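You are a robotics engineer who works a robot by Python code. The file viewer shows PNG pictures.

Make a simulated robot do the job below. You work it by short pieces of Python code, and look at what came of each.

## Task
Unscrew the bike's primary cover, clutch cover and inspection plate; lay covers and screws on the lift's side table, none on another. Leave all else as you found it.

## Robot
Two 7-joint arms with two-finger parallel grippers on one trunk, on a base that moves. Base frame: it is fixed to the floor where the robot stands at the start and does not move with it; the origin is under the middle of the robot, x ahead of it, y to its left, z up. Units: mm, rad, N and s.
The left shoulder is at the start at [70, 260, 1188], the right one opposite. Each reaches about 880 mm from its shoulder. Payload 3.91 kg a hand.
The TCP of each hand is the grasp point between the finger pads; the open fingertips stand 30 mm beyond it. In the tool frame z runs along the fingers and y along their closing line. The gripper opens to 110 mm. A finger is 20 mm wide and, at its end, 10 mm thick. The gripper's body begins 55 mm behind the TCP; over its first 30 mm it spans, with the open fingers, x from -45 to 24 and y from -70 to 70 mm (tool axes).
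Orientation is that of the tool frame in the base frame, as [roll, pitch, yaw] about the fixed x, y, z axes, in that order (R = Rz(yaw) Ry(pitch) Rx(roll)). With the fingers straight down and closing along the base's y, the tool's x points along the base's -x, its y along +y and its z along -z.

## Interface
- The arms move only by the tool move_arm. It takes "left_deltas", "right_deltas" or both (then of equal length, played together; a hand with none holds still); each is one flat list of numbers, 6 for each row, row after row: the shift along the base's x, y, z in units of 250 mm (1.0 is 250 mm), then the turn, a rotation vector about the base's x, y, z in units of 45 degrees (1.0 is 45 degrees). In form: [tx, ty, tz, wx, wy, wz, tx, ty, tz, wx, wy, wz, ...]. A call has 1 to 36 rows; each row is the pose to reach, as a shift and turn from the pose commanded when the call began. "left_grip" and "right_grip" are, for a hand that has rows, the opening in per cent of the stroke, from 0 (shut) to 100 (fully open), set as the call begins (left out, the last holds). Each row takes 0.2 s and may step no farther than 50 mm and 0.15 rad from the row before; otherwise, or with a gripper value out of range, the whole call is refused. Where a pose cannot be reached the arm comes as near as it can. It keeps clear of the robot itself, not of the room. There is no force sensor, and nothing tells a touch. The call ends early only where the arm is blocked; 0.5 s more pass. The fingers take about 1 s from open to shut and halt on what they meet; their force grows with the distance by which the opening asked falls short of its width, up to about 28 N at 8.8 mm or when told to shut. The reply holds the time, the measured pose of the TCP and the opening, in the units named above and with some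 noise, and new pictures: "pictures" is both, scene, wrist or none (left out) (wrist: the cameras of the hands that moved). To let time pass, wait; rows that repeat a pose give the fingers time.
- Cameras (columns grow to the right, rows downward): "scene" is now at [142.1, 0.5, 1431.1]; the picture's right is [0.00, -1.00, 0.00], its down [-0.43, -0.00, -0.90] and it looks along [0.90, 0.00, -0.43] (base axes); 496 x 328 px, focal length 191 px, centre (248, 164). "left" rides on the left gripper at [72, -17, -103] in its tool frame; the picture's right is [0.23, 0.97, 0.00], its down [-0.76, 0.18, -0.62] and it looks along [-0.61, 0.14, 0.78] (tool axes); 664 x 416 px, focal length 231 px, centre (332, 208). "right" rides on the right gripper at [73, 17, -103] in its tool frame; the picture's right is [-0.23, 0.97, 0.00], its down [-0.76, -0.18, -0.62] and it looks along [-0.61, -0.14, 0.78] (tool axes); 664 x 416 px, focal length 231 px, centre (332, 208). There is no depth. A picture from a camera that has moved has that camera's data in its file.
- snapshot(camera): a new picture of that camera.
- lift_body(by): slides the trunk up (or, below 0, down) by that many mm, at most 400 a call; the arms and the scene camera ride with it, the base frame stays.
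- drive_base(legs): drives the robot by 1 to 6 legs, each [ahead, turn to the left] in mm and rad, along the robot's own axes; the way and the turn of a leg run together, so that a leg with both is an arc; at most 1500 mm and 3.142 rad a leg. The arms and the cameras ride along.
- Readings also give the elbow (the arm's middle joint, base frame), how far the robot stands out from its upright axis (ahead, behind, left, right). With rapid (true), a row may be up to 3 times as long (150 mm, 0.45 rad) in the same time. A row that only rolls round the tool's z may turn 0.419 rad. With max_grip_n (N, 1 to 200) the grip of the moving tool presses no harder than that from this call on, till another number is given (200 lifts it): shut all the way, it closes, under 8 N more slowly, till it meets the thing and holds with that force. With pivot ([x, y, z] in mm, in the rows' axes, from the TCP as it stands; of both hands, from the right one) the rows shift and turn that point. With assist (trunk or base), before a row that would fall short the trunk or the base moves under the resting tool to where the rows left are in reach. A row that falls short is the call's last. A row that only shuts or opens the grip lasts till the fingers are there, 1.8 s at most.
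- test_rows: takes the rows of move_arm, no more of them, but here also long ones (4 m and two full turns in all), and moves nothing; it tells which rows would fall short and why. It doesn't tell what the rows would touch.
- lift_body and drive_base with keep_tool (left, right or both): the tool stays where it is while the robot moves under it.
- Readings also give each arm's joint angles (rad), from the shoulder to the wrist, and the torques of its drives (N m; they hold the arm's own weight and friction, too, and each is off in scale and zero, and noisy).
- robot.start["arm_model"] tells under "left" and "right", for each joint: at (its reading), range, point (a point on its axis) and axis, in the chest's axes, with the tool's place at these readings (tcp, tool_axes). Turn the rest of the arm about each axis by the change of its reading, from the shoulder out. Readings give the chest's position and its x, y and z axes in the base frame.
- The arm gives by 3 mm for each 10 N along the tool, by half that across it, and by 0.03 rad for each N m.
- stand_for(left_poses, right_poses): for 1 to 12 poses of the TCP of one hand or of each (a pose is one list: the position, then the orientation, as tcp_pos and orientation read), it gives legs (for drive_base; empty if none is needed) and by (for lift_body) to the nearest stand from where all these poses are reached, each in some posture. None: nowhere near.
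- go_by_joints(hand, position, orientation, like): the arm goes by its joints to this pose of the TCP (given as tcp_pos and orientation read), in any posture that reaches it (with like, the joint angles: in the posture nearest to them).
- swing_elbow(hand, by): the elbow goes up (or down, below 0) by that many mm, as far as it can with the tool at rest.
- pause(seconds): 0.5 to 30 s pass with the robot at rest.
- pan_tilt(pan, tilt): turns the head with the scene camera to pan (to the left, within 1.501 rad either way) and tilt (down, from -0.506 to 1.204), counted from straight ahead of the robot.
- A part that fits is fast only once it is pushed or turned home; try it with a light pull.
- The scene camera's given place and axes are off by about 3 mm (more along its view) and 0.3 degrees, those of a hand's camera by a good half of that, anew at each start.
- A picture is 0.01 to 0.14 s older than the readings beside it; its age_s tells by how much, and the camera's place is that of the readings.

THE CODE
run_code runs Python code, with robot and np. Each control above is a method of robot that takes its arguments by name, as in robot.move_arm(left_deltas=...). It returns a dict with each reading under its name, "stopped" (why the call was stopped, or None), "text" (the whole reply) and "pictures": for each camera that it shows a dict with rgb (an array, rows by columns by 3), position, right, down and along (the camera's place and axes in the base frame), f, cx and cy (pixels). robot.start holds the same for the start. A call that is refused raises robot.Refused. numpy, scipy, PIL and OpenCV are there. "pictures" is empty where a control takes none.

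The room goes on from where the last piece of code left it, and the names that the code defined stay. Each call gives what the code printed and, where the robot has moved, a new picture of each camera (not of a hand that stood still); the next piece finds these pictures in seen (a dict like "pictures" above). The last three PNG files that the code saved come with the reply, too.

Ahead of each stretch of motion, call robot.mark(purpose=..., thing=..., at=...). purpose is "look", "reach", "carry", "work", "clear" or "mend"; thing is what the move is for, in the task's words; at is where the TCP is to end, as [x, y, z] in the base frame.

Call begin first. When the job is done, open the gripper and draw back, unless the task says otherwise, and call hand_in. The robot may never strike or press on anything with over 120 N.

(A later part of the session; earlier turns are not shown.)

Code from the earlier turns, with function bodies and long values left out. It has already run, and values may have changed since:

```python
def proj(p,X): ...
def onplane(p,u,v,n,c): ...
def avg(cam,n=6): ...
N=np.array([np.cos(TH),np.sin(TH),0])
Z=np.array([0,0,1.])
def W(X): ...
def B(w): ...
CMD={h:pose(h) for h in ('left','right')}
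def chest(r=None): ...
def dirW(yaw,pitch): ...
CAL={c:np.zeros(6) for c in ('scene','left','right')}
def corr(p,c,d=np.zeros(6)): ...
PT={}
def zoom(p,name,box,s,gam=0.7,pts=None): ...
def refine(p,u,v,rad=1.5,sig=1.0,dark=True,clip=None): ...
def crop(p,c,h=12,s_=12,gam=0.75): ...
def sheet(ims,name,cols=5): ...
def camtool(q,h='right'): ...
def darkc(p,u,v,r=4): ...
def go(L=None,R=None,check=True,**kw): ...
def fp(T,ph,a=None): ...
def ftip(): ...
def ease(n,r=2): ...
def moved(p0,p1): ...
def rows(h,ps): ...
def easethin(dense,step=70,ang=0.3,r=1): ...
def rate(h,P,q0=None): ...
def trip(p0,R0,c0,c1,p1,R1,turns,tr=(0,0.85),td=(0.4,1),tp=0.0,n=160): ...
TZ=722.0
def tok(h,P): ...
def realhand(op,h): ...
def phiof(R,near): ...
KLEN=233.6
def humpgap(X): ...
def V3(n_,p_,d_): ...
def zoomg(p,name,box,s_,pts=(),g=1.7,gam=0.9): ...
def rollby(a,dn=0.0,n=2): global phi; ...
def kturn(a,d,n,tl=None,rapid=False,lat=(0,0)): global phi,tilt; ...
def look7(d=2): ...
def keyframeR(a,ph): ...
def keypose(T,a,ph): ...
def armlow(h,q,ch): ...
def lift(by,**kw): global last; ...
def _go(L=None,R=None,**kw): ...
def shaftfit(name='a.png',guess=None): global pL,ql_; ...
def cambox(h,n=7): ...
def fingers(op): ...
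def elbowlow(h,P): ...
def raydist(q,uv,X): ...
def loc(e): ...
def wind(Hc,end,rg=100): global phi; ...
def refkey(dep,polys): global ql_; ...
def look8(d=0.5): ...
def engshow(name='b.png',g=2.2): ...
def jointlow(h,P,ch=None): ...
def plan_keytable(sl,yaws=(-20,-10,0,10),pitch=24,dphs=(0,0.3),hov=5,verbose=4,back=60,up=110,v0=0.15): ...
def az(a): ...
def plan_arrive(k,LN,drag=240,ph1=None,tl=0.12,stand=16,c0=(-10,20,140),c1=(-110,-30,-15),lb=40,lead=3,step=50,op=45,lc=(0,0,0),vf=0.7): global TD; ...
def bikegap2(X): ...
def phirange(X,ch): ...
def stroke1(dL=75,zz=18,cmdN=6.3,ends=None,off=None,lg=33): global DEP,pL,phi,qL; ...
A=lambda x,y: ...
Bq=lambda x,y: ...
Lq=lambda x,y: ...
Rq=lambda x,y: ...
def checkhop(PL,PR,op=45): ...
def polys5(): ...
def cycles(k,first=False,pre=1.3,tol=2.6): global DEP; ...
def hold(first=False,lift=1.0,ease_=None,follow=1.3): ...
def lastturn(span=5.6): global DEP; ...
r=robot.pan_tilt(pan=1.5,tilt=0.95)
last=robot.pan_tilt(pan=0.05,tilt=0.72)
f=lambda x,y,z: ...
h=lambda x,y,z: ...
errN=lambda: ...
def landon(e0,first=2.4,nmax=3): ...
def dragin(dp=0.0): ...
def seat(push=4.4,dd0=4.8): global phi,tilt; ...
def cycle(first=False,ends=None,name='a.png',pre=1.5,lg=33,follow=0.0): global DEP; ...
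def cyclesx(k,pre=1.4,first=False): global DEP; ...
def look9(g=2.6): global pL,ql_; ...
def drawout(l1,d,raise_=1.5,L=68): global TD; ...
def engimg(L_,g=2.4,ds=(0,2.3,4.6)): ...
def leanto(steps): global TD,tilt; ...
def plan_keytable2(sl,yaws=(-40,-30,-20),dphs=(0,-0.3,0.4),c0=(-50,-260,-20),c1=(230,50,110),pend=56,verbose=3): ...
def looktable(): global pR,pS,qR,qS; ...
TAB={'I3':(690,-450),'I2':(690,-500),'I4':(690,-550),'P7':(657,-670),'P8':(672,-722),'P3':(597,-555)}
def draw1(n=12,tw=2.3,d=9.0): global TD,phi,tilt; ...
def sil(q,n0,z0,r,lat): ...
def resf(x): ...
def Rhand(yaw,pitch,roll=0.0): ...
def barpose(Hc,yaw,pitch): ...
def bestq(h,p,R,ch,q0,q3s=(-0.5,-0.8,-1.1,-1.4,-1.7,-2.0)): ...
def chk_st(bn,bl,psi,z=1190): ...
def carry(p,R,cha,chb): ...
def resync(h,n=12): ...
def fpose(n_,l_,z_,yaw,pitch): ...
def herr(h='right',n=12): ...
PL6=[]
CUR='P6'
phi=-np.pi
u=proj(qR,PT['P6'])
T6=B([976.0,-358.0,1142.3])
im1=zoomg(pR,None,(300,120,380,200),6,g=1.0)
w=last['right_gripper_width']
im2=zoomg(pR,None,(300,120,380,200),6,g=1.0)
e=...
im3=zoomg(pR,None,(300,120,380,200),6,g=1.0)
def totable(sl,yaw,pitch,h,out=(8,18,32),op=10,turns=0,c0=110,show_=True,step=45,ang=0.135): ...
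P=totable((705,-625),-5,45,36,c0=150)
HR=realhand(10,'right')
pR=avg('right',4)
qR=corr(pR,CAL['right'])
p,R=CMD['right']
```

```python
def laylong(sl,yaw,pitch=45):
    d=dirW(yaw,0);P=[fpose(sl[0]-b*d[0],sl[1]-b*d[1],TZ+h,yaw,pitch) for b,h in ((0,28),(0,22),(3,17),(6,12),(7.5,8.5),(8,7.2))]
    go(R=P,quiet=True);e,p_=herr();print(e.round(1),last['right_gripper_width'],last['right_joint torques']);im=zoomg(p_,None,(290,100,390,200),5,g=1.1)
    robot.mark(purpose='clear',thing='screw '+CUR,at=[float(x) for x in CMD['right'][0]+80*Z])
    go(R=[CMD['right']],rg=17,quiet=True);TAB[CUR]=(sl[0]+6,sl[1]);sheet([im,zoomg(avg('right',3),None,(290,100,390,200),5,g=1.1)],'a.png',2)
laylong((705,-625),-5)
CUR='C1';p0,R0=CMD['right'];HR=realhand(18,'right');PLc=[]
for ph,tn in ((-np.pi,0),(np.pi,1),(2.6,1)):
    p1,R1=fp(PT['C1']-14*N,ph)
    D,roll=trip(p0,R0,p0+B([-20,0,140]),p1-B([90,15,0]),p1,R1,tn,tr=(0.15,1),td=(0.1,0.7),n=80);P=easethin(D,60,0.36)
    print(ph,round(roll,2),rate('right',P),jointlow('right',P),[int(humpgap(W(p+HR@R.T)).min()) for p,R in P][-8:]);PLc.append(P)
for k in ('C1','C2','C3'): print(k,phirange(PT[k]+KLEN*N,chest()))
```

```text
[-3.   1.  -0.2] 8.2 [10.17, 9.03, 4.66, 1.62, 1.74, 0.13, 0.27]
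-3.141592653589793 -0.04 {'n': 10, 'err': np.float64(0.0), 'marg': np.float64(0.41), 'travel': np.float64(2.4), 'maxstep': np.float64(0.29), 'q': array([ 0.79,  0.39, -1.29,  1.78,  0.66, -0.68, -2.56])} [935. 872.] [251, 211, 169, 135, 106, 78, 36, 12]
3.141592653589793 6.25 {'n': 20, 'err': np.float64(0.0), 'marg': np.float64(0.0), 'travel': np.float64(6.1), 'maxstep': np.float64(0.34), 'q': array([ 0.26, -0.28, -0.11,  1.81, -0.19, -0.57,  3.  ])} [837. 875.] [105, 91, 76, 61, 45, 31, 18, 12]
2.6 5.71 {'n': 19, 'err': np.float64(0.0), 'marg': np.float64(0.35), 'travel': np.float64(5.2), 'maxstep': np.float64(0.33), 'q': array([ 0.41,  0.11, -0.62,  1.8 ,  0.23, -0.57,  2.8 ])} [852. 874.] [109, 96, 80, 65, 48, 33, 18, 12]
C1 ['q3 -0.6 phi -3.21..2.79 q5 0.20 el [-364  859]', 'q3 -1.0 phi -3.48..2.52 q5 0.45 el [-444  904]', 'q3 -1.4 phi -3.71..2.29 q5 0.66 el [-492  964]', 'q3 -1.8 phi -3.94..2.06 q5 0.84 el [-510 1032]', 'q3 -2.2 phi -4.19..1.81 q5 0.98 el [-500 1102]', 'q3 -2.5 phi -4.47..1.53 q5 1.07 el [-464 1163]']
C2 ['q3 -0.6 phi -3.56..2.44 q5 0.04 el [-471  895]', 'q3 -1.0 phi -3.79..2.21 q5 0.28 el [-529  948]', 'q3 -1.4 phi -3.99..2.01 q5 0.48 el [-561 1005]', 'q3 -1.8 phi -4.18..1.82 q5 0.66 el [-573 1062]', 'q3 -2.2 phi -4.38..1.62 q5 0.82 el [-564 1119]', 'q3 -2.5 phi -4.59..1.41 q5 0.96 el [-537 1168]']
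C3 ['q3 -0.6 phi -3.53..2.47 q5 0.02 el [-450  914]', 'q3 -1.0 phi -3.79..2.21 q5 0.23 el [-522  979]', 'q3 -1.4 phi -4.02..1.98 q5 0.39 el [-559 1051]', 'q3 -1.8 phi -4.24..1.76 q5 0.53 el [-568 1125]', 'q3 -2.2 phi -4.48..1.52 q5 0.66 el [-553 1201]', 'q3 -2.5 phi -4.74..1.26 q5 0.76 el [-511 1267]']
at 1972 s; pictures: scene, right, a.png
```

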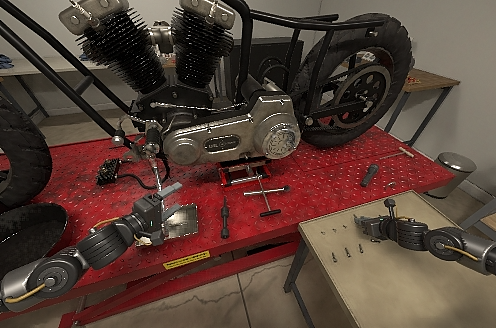

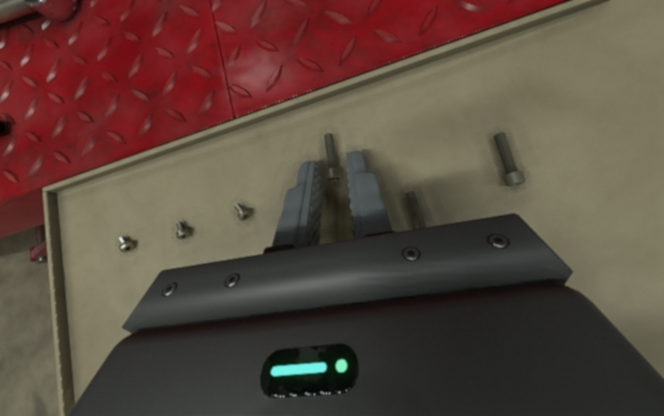

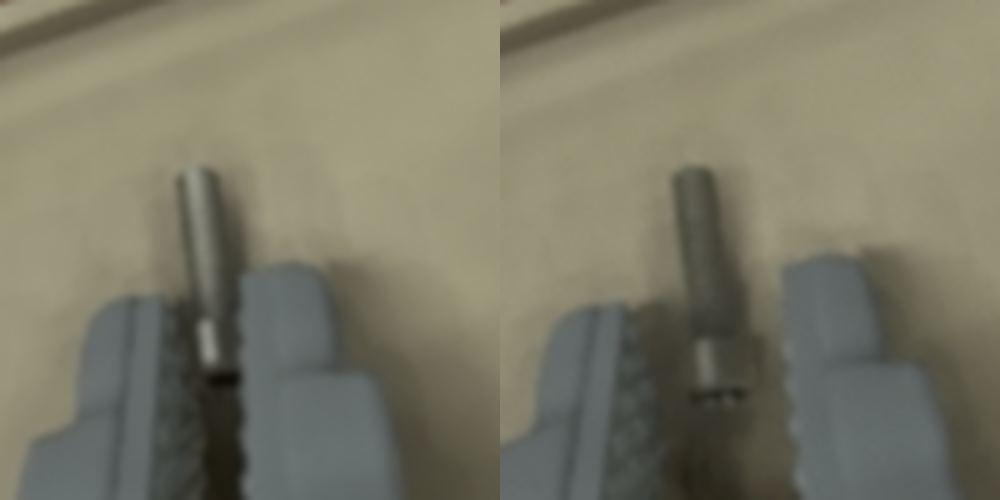

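```python
def allpics():
    out=[]
    def walk(x,nm,d=0):
        if isinstance(x,dict):
            if 'rgb' in x and 'position' in x: out.append((nm,x));return
            if d<2:
                for k,v in x.items(): walk(v,nm+'/'+str(k),d+1)
        elif isinstance(x,(list,tuple)) and d<2 and len(x)<3000:
            for i,v in enumerate(x):
                if isinstance(v,(dict,list,tuple)): walk(v,nm+'/%d'%i,d+1)
    for k,v in list(globals().items()):
        if not k.startswith('_') and k not in ('out',): walk(v,k)
    return out
AP=allpics();print(len(AP));cand=[]
for nm,p in AP:
    if p['rgb'].shape[1]!=664: continue
    w=W(np.array(p['position']));d=w[1:]-[-349.6,1009];r_=np.linalg.norm(d);X=B([925,*(np.array([-349.6,1009])+76*d/r_)]);u=proj(p,X);dist=np.linalg.norm(X-p['position'])
    if (X-p['position'])@p['along']>0 and 20<u[0]<644 and 15<u[1]<(215 if 120<u[0]<560 else 300) and r_>90: cand.append((np.degrees(np.arctan2(925-w[0],r_-76)),dist,nm,p,u))
cand.sort(key=lambda t:abs(t[0])/40+t[1]/100);ims=[];seenp=[]
for a,d,nm,p,u in cand:
    if any(np.linalg.norm(np.array(p['position'])-s)<25 for s in seenp): continue
    seenp.append(np.array(p['position']));print(nm,round(a),round(d),u.round(),W(np.array(p['position'])).round());ims.append(crop(p,u,45,5))
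    if len(ims)==8: break
sheet(ims,'a.png',4)
```

```text
945
FL/23/q 42 121 [552. 147.] [ 844. -204. 1088.]
FL/44/q 30 177 [641. 193.] [ 838. -142. 1106.]
VW/P1 49 139 [182. 123.] [ 820. -186.  973.]
LOG/142/ql 44 151 [444. 168.] [ 820. -321. 1191.]
LOG/241/ql 44 165 [351.  99.] [ 810. -201. 1135.]
qprev 56 159 [205. 154.] [ 793. -188.  976.]
LOG/149/ql 52 173 [411. 189.] [ 789. -318. 1189.]
pics/135/2 29 264 [474.  92.] [ 799.  -53. 1093.]
at 1972 s; pictures: a.png
```

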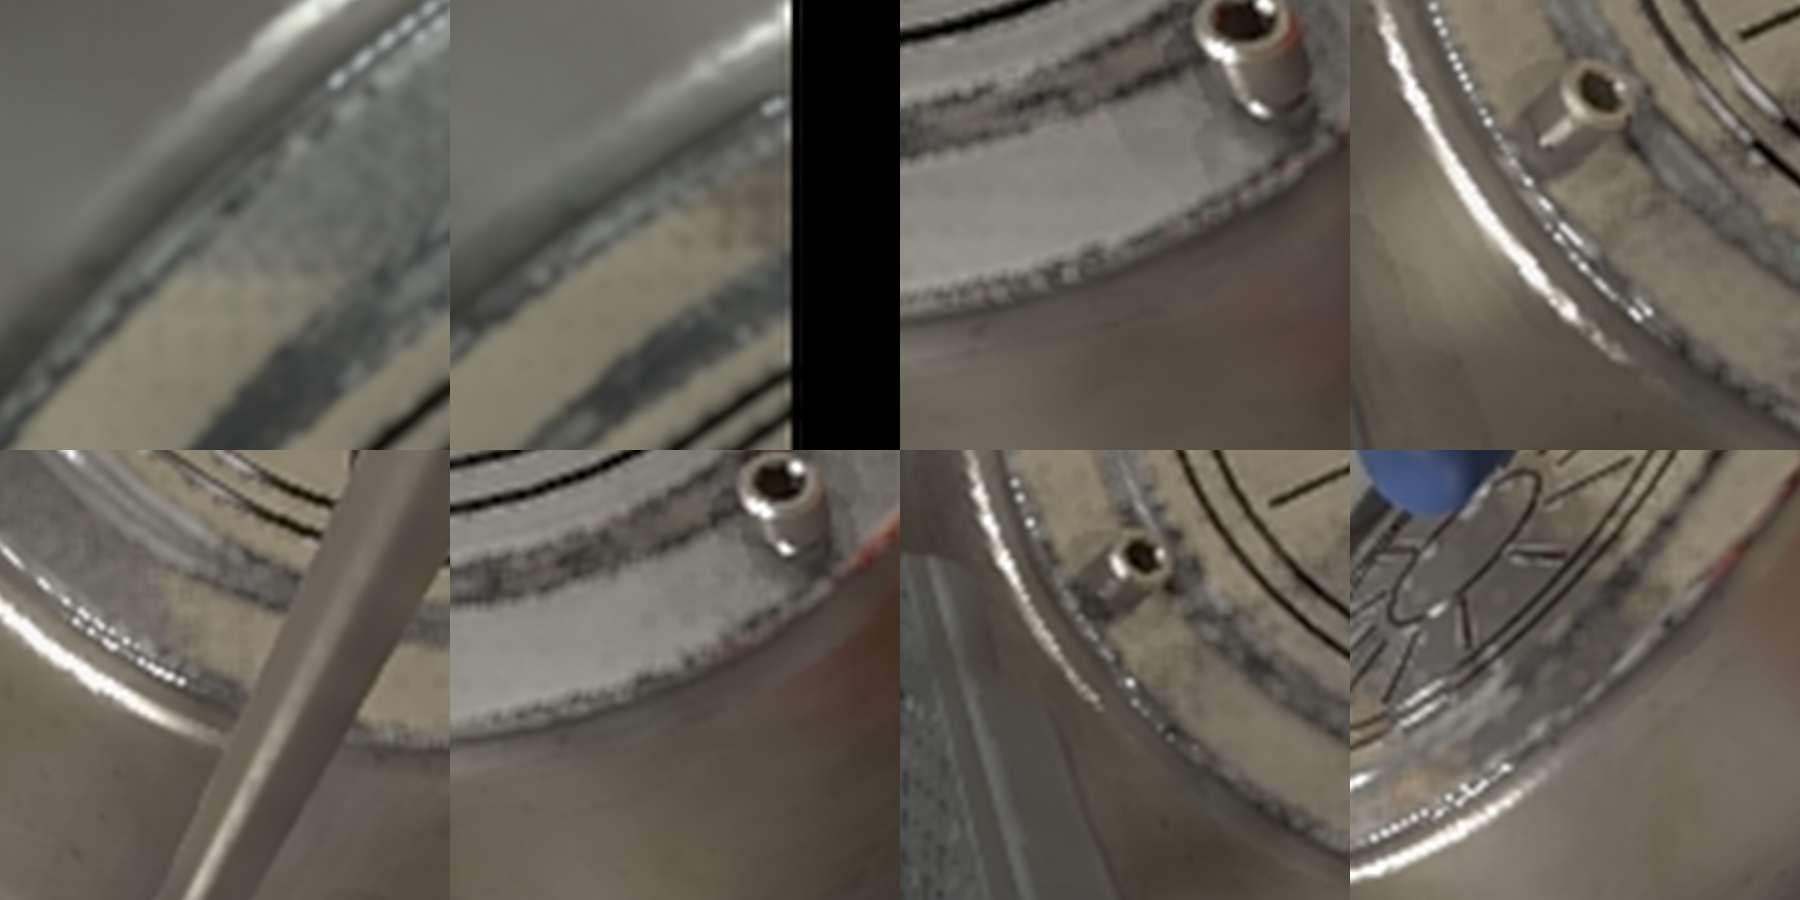

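```python
DP=dict(AP)
def circ(n_,r_,c=(-350.3,1009.2),k=48): a=np.linspace(0,2*np.pi,k,endpoint=False);return np.array([B([n_,c[0]+r_*np.cos(t),c[1]+r_*np.sin(t)]) for t in a])
for nm,fn in (('VW/P1','a.png'),('LOG/241/ql','b.png'),('FL/23/q','c.png')):
    p=DP[nm];U=proj(p,circ(926,80));x0,y0=np.maximum(U.min(0)-12,0).astype(int);x1,y1=(U.max(0)+12).astype(int);x1=min(x1,664);y1=min(y1,416);s_=min(7,1500//(x1-x0));print(nm,(x0,y0,x1,y1),s_)
    zoom(p,fn,(x0,y0,x1,y1),s_,gam=0.85,pts=proj(p,circ(928,76,k=24)))
```

```text
VW/P1 (np.int64(0), np.int64(0), np.int64(281), np.int64(159)) 5
LOG/241/ql (np.int64(256), np.int64(0), np.int64(481), np.int64(127)) 6
FL/23/q (np.int64(464), np.int64(0), 664, np.int64(313)) 7
at 1972 s; pictures: a.png, b.png
```

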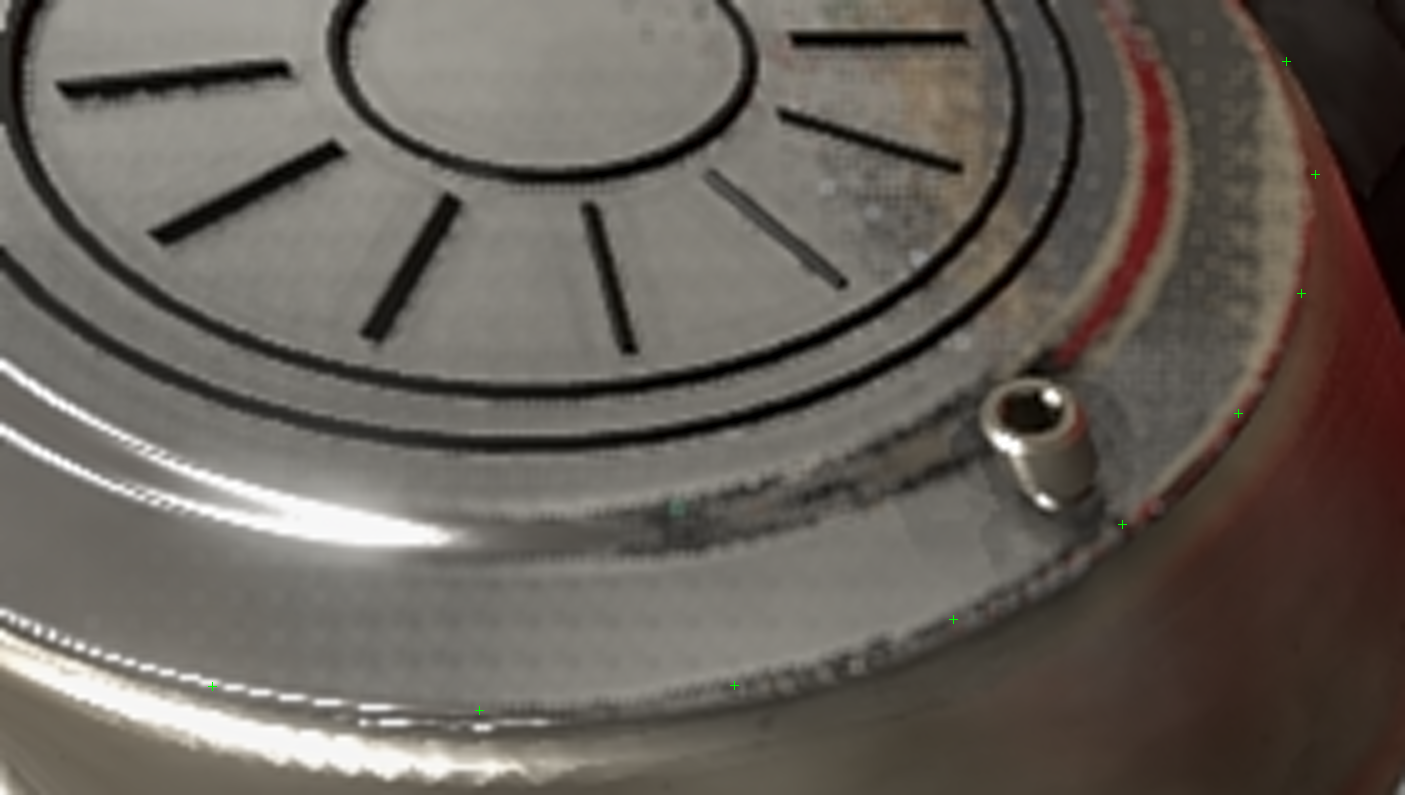

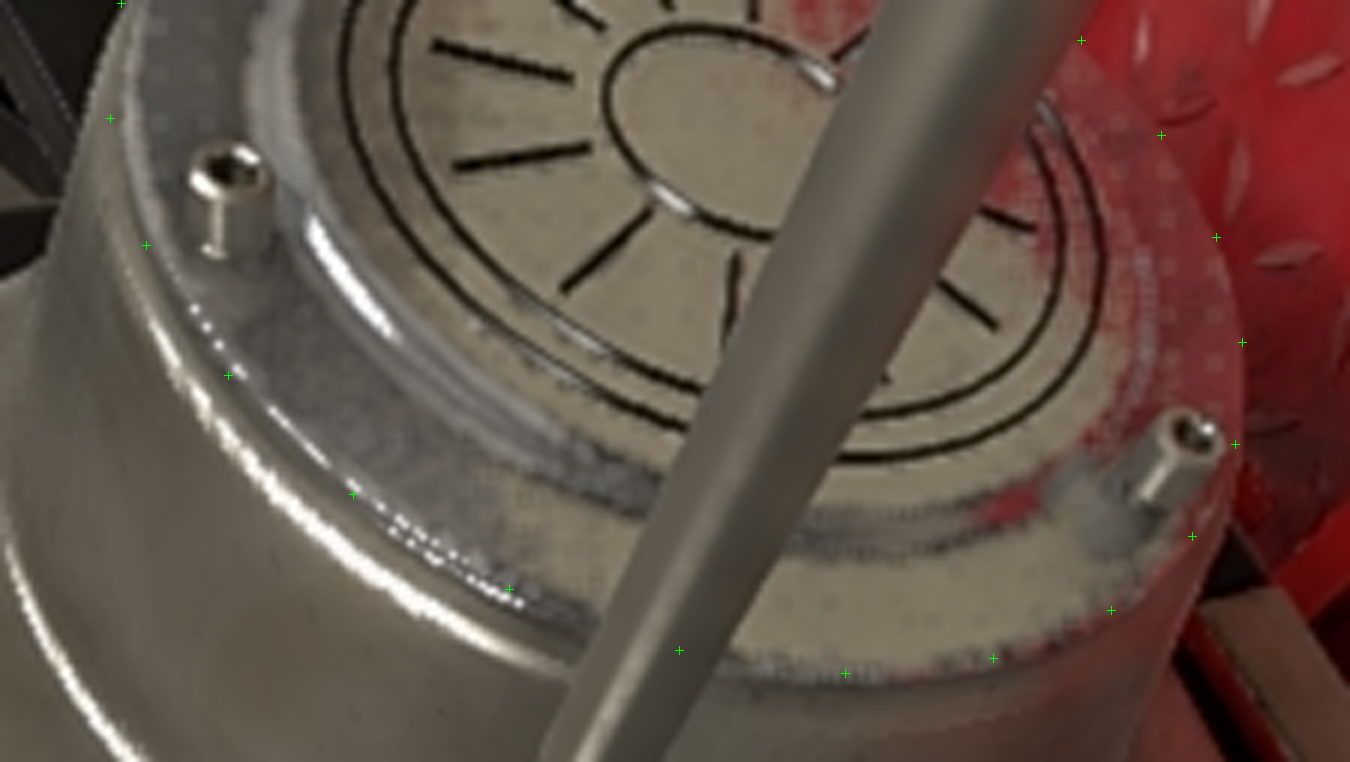

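```python
CUR='C1';PT['C1']=B([919.2,-292.5,976.1]);p1,R1=fp(PT['C1']-10*N,2.6)
D,roll=trip(p0,R0,p0+B([-20,0,140]),p1-B([90,15,0]),p1,R1,1,tr=(0.2,1),td=(0.1,0.7),n=80);P=easethin(D,60,0.33)
print(rate('right',P),tok('right',P),jointlow('right',P),[int(W(p+HR@R.T)[:,2].min()) for p,R in P],[int(humpgap(W(p+HR@R.T)).min()) for p,R in P][-8:])
robot.mark(purpose='reach',thing='clutch cover screw C1',at=[float(x) for x in PT['C1']-27*N])
go(R=P,rapid=True);phi=2.6
def cmeas(n=8,r=3):
    global pR,qR
    pR=avg('right',n);qR=corr(pR,CAL['right']);u=proj(qR,PT[CUR]);c=darkc(pR,*refine(pR,*u,rad=3.0,sig=1.6),r=4);X=onplane(qR,*c,N,PT[CUR]@N);pt,Rt=camtool(qR);f=pt+Rt@np.array([-0.8,-0.8,30])
    im=zoomg(pR,None,(305,135,365,195),7,pts=[c],g=1.1);return f-X,X-PT[CUR],im
e,dx,im=cmeas();print('fingers-head',W(e).round(1),'head-model',W(dx).round(1));sheet([im],'a.png',1)
```

```text
{'n': 20, 'err': np.float64(0.0), 'marg': np.float64(0.35), 'travel': np.float64(5.3), 'maxstep': np.float64(0.3), 'q': array([ 0.41,  0.1 , -0.61,  1.8 ,  0.21, -0.57,  2.8 ])} True [851. 875.] [751, 801, 813, 825, 839, 850, 857, 860, 854, 847, 850, 860, 875, 899, 900, 907, 909, 911, 918, 924] [99, 86, 72, 57, 42, 29, 16, 10]
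t=1976.8 stopped=None
 left W=[822.3  51.  948.2] err=[ 0.1  0.3 -1.6] rot=[-0.     0.001  0.001] grip=81.9 q=[ 0.17  1.08 -0.74  2.35  0.19 -0.54  2.29]
 right W=[ 877.5 -290.2  973.8] err=[-1.7  2.3 -2.3] rot=[-0.001  0.002 -0.005] grip=18.4 q=[ 0.42  0.11 -0.65  1.79  0.26 -0.56  2.8 ]
fingers-head [-11.4   2.1  -0.8] head-model [ 0.   0.1 -2.2]
at 1977 s; pictures: scene, right, a.png
```

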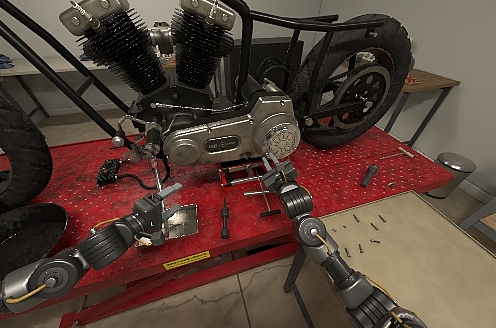

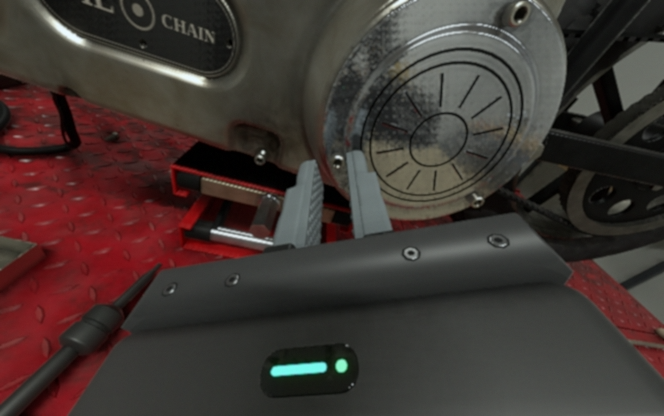

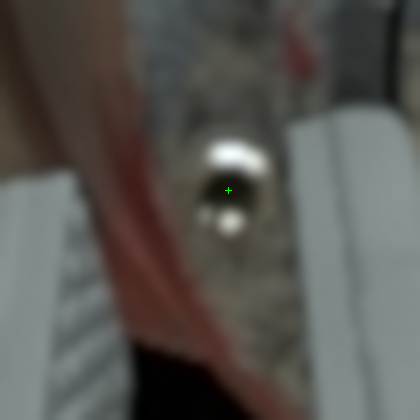

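```python
e,dx,im=cmeas(12);print('fingers-head',W(e).round(1),'head-model',W(dx).round(1),'herr',herr()[0].round(1))
ims=[im]
for k,n_ in (('C2',920.5),('C3',919.9),('P1',978.0)):
    X0=B([n_,*W(PT[k])[1:]]);u=proj(qR,X0);c=darkc(pR,*refine(pR,*u,rad=3.5,sig=1.4),r=4);print(k,u.round(1),c.round(1),W(onplane(qR,*c,N,n_)-X0).round(1));ims.append(zoomg(pR,None,(int(u[0])-30,max(0,int(u[1])-30),int(u[0])+30,max(0,int(u[1])-30)+60),7,pts=[c],g=1.1))
sheet(ims,'a.png',4)
p_,R_=fp(PT['C1']+3*N,2.6)
for pe in (-3.8,-4.2,-4.6,-5.0):
    P=[(p_,R_)]+[fp(PT['C1']+3*N,2.6+(pe-2.6)*t) for t in np.linspace(0,1,26)[1:]];print(pe,robot.test_rows(right_deltas=rows('right',P))['text'][:150])
```

```text
fingers-head [-11.4   2.1  -0.8] head-model [ 0.   0.1 -2.2] herr [-2.   0.8 -1.2]
C2 [479.3 200.4] [479.5 203.7] [-0.  -2.4 -2.6]
C3 [521.1   9.3] [519.7  13.5] [-0.  -0.5 -1.4]
P1 [260.4 158.2] [259.8 160.5] [-0.   0.3 -2.6]
-3.8 every row is in reach
-4.2 every row is in reach
-4.6 every row is in reach
-5.0 every row is in reach
at 1977 s; pictures: scene, a.png
```

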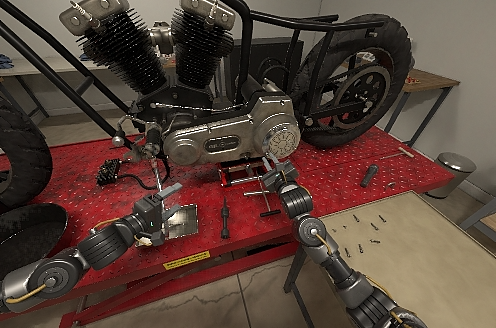

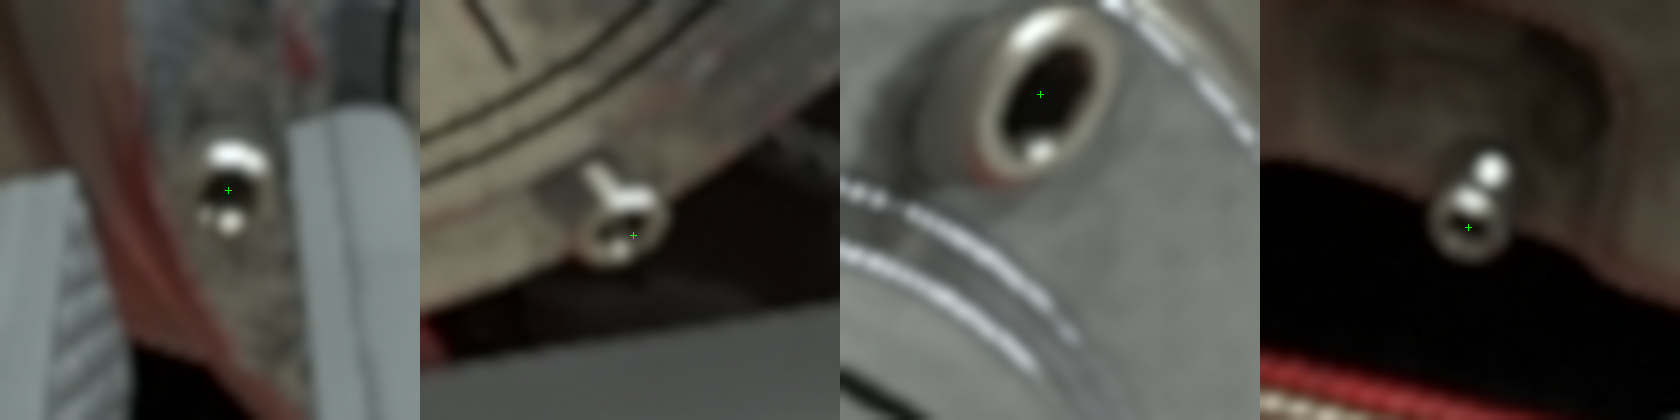

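```python
TURN={'C1':1.66,'C2':0.83,'C3':0.8,'P1':5.77}
def cgrab(e,depth,gain=0.8):
    w=W(e);T=ftip()+B([depth-w[0],-gain*w[1],-gain*w[2]]);d=(T-ftip())@N
    go(R=([fp(T-0.6*d*N,phi)] if d>5 else [])+[fp(T-min(1.5,0.3*d)*N,phi),fp(T,phi)],quiet=True)
    go(R=[CMD['right']],rg=0,quiet=True);return last['right_gripper_width']
def cspin(p1=-4.6,step=0.3,bias=1.5,pitch=1.25):
    global phi
    T0=ftip();n=int(np.ceil((phi-p1)/step))+1;tn=(phi-p1)/6.283;out=pitch*tn
    go(R=[fp(T0-N*(out*t+bias*min(1,1.5*t)),phi+(p1-phi)*t) for t in ease(n,1)],rapid=True,quiet=True);phi=p1;PT[CUR]=PT[CUR]-N*out;TURN[CUR]+=tn
    print(' spun: turns %.2f'%TURN[CUR],'grip',last['right_gripper_width'],'err',herr(n=6)[0].round(1),'q',last['right_joint angles'],'el z',round(last['right_elbow'][2]) if 'right_elbow' in last else '')
w=cgrab(e,3.0);print(w,herr()[0].round(1));im1=zoomg(avg('right',4),None,(305,135,365,195),7,g=1.1)
assert 7.3<w<10
robot.mark(purpose='work',thing='clutch cover screw C1',at=[float(x) for x in CMD['right'][0]])
cspin();sheet([im1,zoomg(avg('right',4),None,(305,135,365,195),7,g=1.1)],'a.png',2)
```

```text
8.2 [-3.   0.2  0.4]
TEXT: ['right hand out of reach, approached as far as the arm can: row 25 (row 25: joint 3, 7 at its end (1 is at the shoulder); short by 2.0 mm and 0.175 rad)']
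t=1984.2 stopped=None
 left W=[822.   51.4 948.3] err=[-0.1  0.6 -1.5] rot=[-0.002 -0.001  0.001] grip=81.9 q=[ 0.17  1.08 -0.74  2.35  0.19 -0.54  2.29]
 right W=[ 889.4 -291.5  974.5] err=[0. 0. 0.] rot=[0. 0. 0.] grip=8.1 q=[ 1.56  0.18 -2.56  1.66  1.14 -1.08 -3.03]
Traceback (most recent call last):
  File "code679", line 14, in <module>
    cspin();sheet([im1,zoomg(avg('right',4),None,(305,135,365,195),7,g=1.1)],'a.png',2)
    ~~~~~^^
  File "code679", line 9, in cspin
    go(R=[fp(T0-N*(out*t+bias*min(1,1.5*t)),phi+(p1-phi)*t) for t in ease(n,1)],rapid=True,quiet=True);phi=p1;PT[CUR]=PT[CUR]-N*out;TURN[CUR]+=tn
    ~~^^^^^^^^^^^^^^^^^^^^^^^^^^^^^^^^^^^^^^^^^^^^^^^^^^^^^^^^^^^^^^^^^^^^^^^^^^^^^^^^^^^^^^^^^^^^^^^^
  File "code134", line 12, in go
    return _go(L=L,R=R,**kw)
  File "code521", line 7, in _go
    show(r);raise RuntimeError('fell short')
            ^^^^^^^^^^^^^^^^^^^^^^^^^^^^^^^^
RuntimeError: fell short
at 1984 s; pictures: scene, right
```

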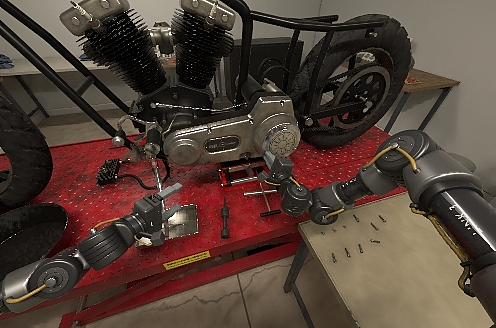

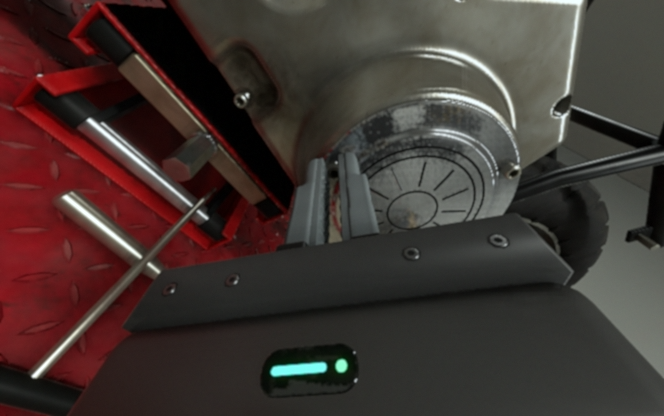

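```python
phi=phiof(CMD['right'][1],-4.4);tn=(2.6-phi)/6.283;TURN['C1']+=tn;PT['C1']=PT['C1']-1.25*tn*N;print(phi,TURN)
GOFF={'C1':B([0,-1.7,0.6])}
def ctug(d=2.5):
    p0=avg('right',5);T0=ftip();go(R=[fp(T0-d*N,phi)],quiet=True);p1=avg('right',5);m=moved(p0,p1);print(' tug',m,'grip',last['right_gripper_width']);return m,p1
def crewind(p1=2.6,back=2.0,rg=19,step=0.385):
    global phi
    T0=ftip();Tg=PT[CUR]+GOFF[CUR]-back*N
    go(R=[fp(T0,phi)],rg=rg,quiet=True)
    n=int(np.ceil(abs(p1-phi)/step))+1
    go(R=[fp(T0+(Tg-T0)*min(1,0.5+3*t),phi+(p1-phi)*t) for t in ease(n,1)],rapid=True,quiet=True);phi=p1
IMS=[]
def ccycle(depth=3.8,pa=2.6,pe=-4.3,tug=True,bias=1.5):
    crewind(pa);e,dx,im=cmeas();IMS.append(im);print('fingers-head',W(e).round(1),'head-model',W(dx).round(1),end=' ')
    if np.linalg.norm(W(e)[1:])>3.5: raise RuntimeError('head not where expected')
    w=cgrab(e,depth);g=ftip()-PT[CUR];GOFF[CUR]=g-N*(g@N);print('grip',w)
    if not 7.3<w<10: raise RuntimeError('grip')
    cspin(pe,bias=bias)
    if last['right_gripper_width']<7.3: raise RuntimeError('slipped')
    if tug:
        m,p1=ctug();IMS.append(zoomg(p1,None,(305,135,365,195),7,g=1.1));return m[1]
m,p1=ctug();assert abs(m[1])<1.0
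r=ccycle();print(r);sheet(IMS,'a.png',4)
```

```text
-4.427388860137346 {'C1': np.float64(2.7784766608526734), 'C2': 0.83, 'C3': 0.8, 'P1': 5.77}
 tug (array([0.02, 0.04]), 0.0, 1.0) grip 8.1
fingers-head [ 3.3 -3.   3.2] head-model [-0.  -0.4 -1.1] Traceback (most recent call last):
  File "code680", line 22, in <module>
    r=ccycle();print(r);sheet(IMS,'a.png',4)
  File "code680", line 14, in ccycle
    if np.linalg.norm(W(e)[1:])>3.5: raise RuntimeError('head not where expected')
                                     ^^^^^^^^^^^^^^^^^^^^^^^^^^^^^^^^^^^^^^^^^^^^^
RuntimeError: head not where expected
at 1990 s; pictures: scene, right
```

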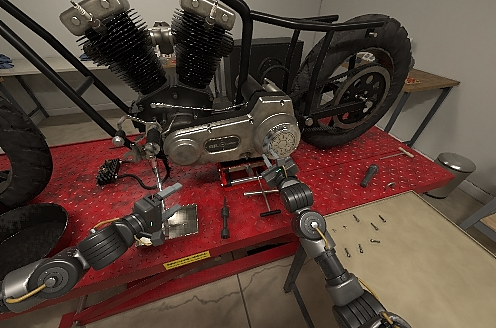

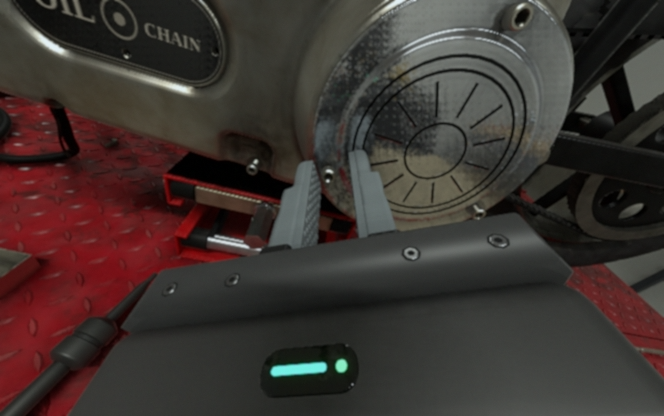

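```python
pR=resync('right',16)
def ccycle(depth=3.8,pa=2.6,pe=-4.3,tug=True,bias=1.5,rew=True):
    if rew: crewind(pa)
    e,dx,im=cmeas();IMS.append(im);print('fingers-head',W(e).round(1),'head-model',W(dx).round(1),end=' ')
    if np.linalg.norm(W(dx)[1:])>3.5 or np.linalg.norm(W(e)[1:])>5: raise RuntimeError('head not where expected')
    w=cgrab(e,depth,0.9);g=ftip()-PT[CUR];GOFF[CUR]=g-N*(g@N);print('grip',w)
    if not 7.3<w<10: raise RuntimeError('grip')
    cspin(pe,bias=bias)
    if last['right_gripper_width']<7.3: raise RuntimeError('slipped')
    if tug:
        m,p1=ctug();IMS.append(zoomg(p1,None,(305,135,365,195),7,g=1.1));return m[1]
IMS=[]
r=ccycle(rew=False)
if abs(r)<0.9: r=ccycle()
sheet(IMS,'a.png',4)
```

```text
resync right [ 4.7 -3.5  3.4] [0.009 0.007 0.006]
fingers-head [ 3.3 -3.   3.2] head-model [ 0.  -0.4 -1.1] grip 8.3
 spun: turns 3.88 grip 8.4 err [0.6 1.6 1.7] q [1.487, 0.236, -2.435, 1.667, 1.122, -1.03, -3.011] el z 1139
 tug (array([0.13, 0.  ]), 0.01, 1.0) grip 8.4
fingers-head [-1.9  0.4  1. ] head-model [-0.   0.6 -1.4] grip 8.7
 spun: turns 4.97 grip 8.7 err [1.4 2.6 0.8] q [1.497, 0.234, -2.445, 1.67, 1.129, -1.03, -3.005] el z 1140
 tug (array([-0.15,  0.09]), 0.01, 0.99) grip 8.7
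at 2011 s; pictures: scene, right, a.png
```

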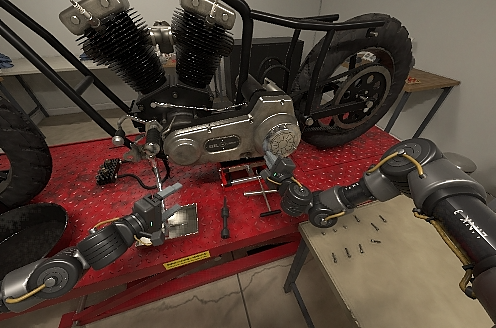

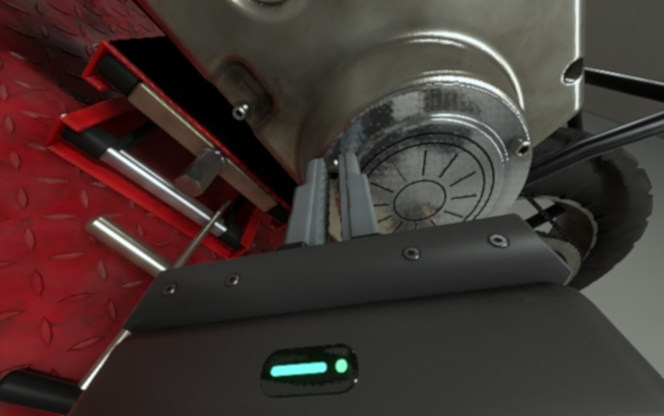

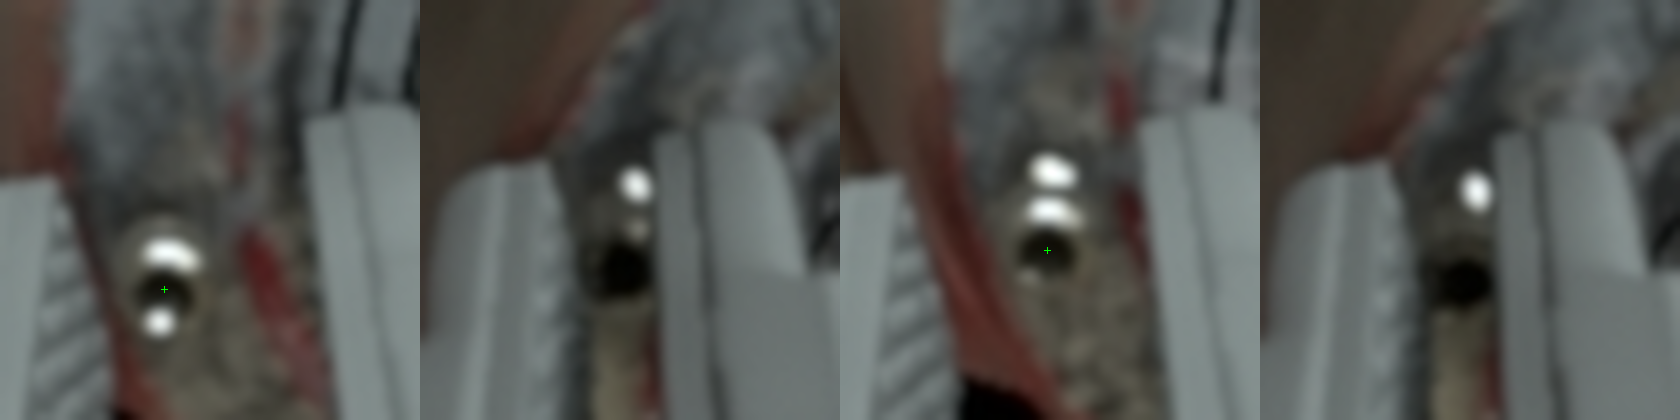

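```python
IMS=[]
for i in range(3):
    r=ccycle(depth=4.2)
    if abs(r)>0.7: break
sheet(IMS,'a.png',4)
```

```text
fingers-head [-1.4 -1.   0.1] head-model [ 0.  -0.2 -1. ] grip 8.5
 spun: turns 6.07 grip 8.5 err [-0.2  1.7  0.8] q [1.497, 0.23, -2.457, 1.674, 1.147, -1.03, -3.014] el z 1138
 tug (array([-0.3 , -1.62]), 0.98, 0.93) grip 8.5
at 2025 s; pictures: scene, right, a.png
```

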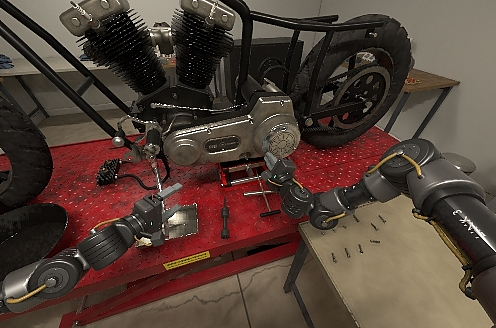

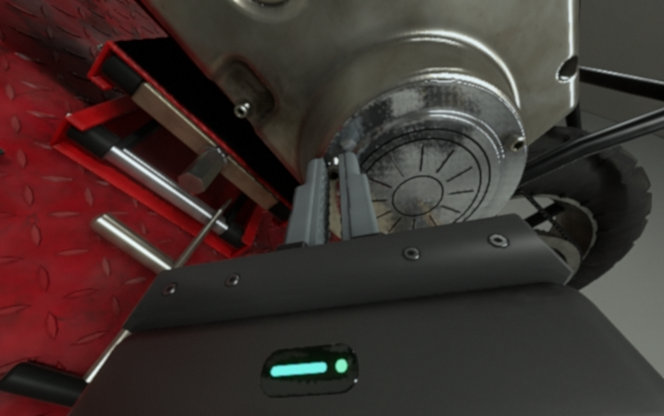

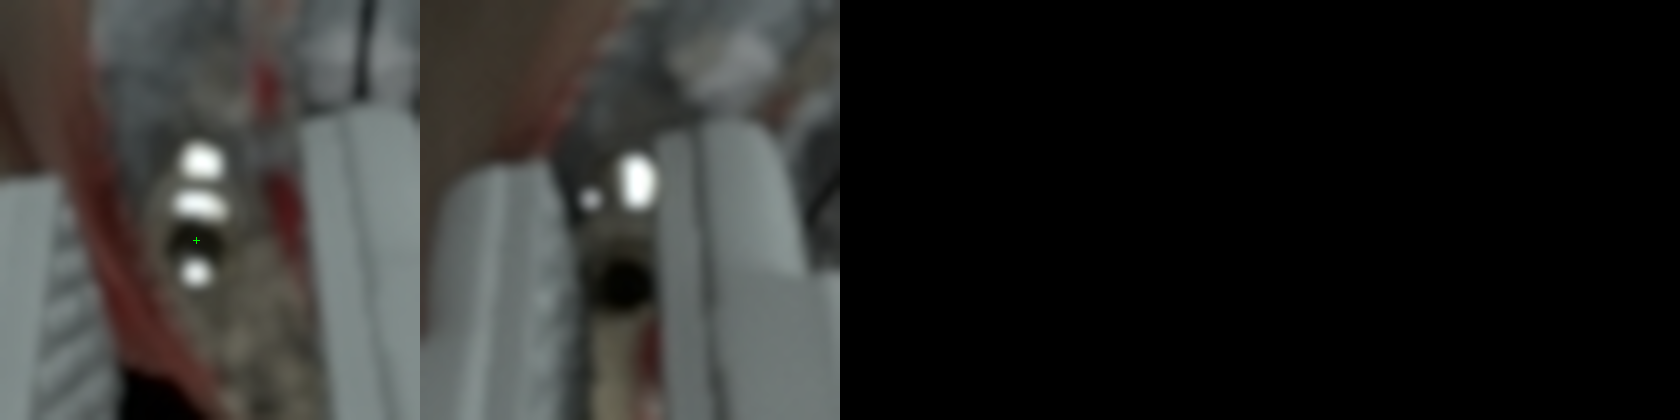

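```python
m,p1=ctug(4.0);ims=[zoomg(p1,None,(305,135,365,195),7,g=1.3)]
if m[1]>1.3 or abs(m[0][1])>2.2:
    robot.mark(purpose='carry',thing='clutch cover screw C1',at=[float(x) for x in B([630,-450,750])])
    T0=ftip();go(R=[fp(T0-6*N,phi),fp(T0-16*N,phi)]);ims.append(zoomg(avg('right',5),None,(305,135,365,195),7,g=1.3))
sheet(ims,'a.png',2)
```

```text
tug (array([-0.2 , -2.72]), 1.23, 0.96) grip 8.5
right hand would fall short: row 2 (row 2: joint 3, 7 at its end (1 is at the shoulder); short by 12.0 mm and 0.0 rad; another posture of the arm reaches the last pose; with assist the robot looks for a place from which the rows are in reach)
Traceback (most recent call last):
  File "code683", line 4, in <module>
    T0=ftip();go(R=[fp(T0-6*N,phi),fp(T0-16*N,phi)]);ims.append(zoomg(avg('right',5),None,(305,135,365,195),7,g=1.3))
              ~~^^^^^^^^^^^^^^^^^^^^^^^^^^^^^^^^^^^^
  File "code134", line 11, in go
    if 'every row is in reach' not in t: print(t[:600]);raise RuntimeError('not in reach; nothing moved')
                                                        ^^^^^^^^^^^^^^^^^^^^^^^^^^^^^^^^^^^^^^^^^^^^^^^^^
RuntimeError: not in reach; nothing moved
at 2025 s; pictures: scene, right
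```

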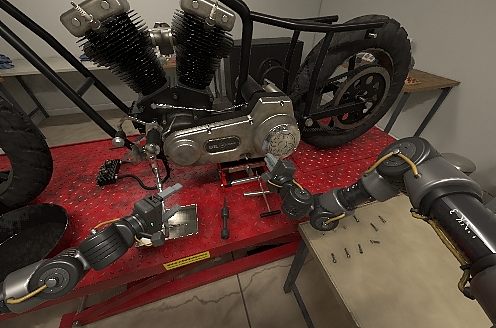

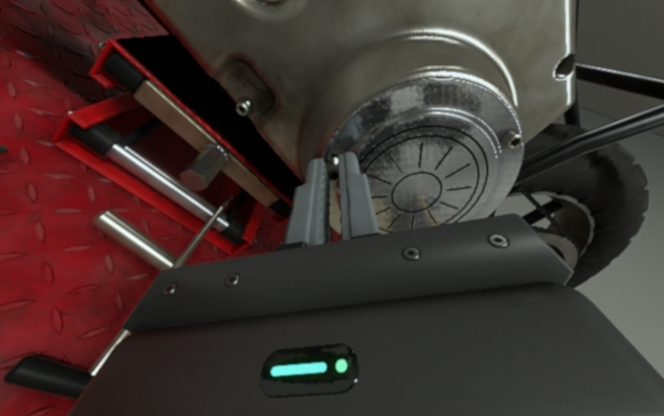

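```python
def totable2(sl,yaw,pitch,h,out=((5,0.12),(13,0.3)),op=10,c0=90,step=45,ang=0.135):
    T0=ftip();P0_=[fp(T0-d*N,phi+a) for d,a in out];p0,R0=P0_[-1];p1,R1=fpose(sl[0],sl[1],TZ+h,yaw,pitch)
    D,roll=trip(p0,R0,p0-c0*N,p1+B([10,10,120]),p1,R1,0,tr=(0,0.6),td=(0.15,0.9),n=80);P=P0_+easethin(D,step,ang);HR=realhand(op,'right')
    print(round(roll,2),rate('right',P),tok('right',P),jointlow('right',P),'hump',[int(humpgap(W(p+HR@R.T)).min()) for p,R in P][:10],'low',[int(W(p+HR@R.T)[:,2].min()) for p,R in P][-6:])
    return P
P=totable2((640,-455),-5,55,28)
go(R=P)
pR=avg('right',4);qR=corr(pR,CAL['right']);p,R=camtool(qR);zoom(pR,'a.png',(260,90,420,230),6,pts=[proj(qR,p+R@[-0.8,-0.8,30+d]) for d in (0,10,20)])
```

```text
0.9 {'n': 16, 'err': np.float64(0.6), 'marg': np.float64(0.0), 'travel': np.float64(4.2), 'maxstep': np.float64(0.47), 'q': array([ 1.57,  0.79, -2.57,  2.11, -0.04, -0.83, -1.11])} True [1064.  885.] hump [14, 22, 34, 59, 86, 110, 132, 151, 168, 185] low [879, 861, 837, 804, 765, 744]
Traceback (most recent call last):
  File "code684", line 7, in <module>
    go(R=P)
    ~~^^^^^
  File "code134", line 12, in go
    return _go(L=L,R=R,**kw)
  File "code521", line 3, in _go
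    r=_go0(L=L,R=R,**kw)
  File "code91", line 15, in go
    r=robot.move_arm(**a,**kw);last=r
Refused: row 2 steps farther than a row can; nothing moved
at 2025 s; pictures: scene
```

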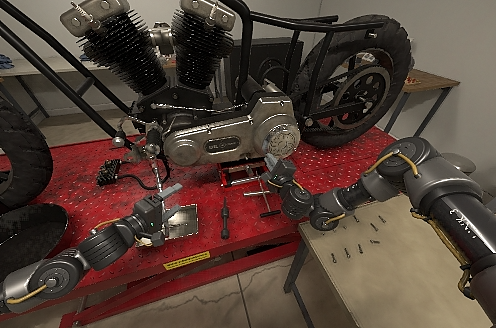

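```python
P=totable2((640,-455),-5,55,28,out=((5,0.13),(13,0.26)))
go(R=P)
pR=avg('right',4);qR=corr(pR,CAL['right']);p,R=camtool(qR);zoom(pR,'a.png',(260,90,420,230),6,pts=[proj(qR,p+R@[-0.8,-0.8,30+d]) for d in (0,10,20)])
```

```text
0.94 {'n': 16, 'err': np.float64(1.5), 'marg': np.float64(0.0), 'travel': np.float64(4.1), 'maxstep': np.float64(0.48), 'q': array([ 1.57,  0.79, -2.57,  2.11, -0.04, -0.83, -1.11])} True [1064.  885.] hump [14, 22, 34, 59, 84, 109, 130, 149, 166, 184] low [880, 862, 838, 805, 765, 744]
t=2029.1 stopped=None
 left W=[822.3  51.8 948.3] err=[ 0.2  1.1 -1.5] rot=[-0.    -0.    -0.001] grip=81.9 q=[ 0.17  1.08 -0.74  2.35  0.18 -0.54  2.29]
 right W=[ 623.9 -449.1  773.2] err=[ 1.   4.4 -1.4] rot=[ 0.01   0.001 -0.001] grip=8.5 q=[ 1.34  0.94 -2.15  2.11 -0.29 -0.83 -1.2 ]
at 2029 s; pictures: scene, right, a.png
```

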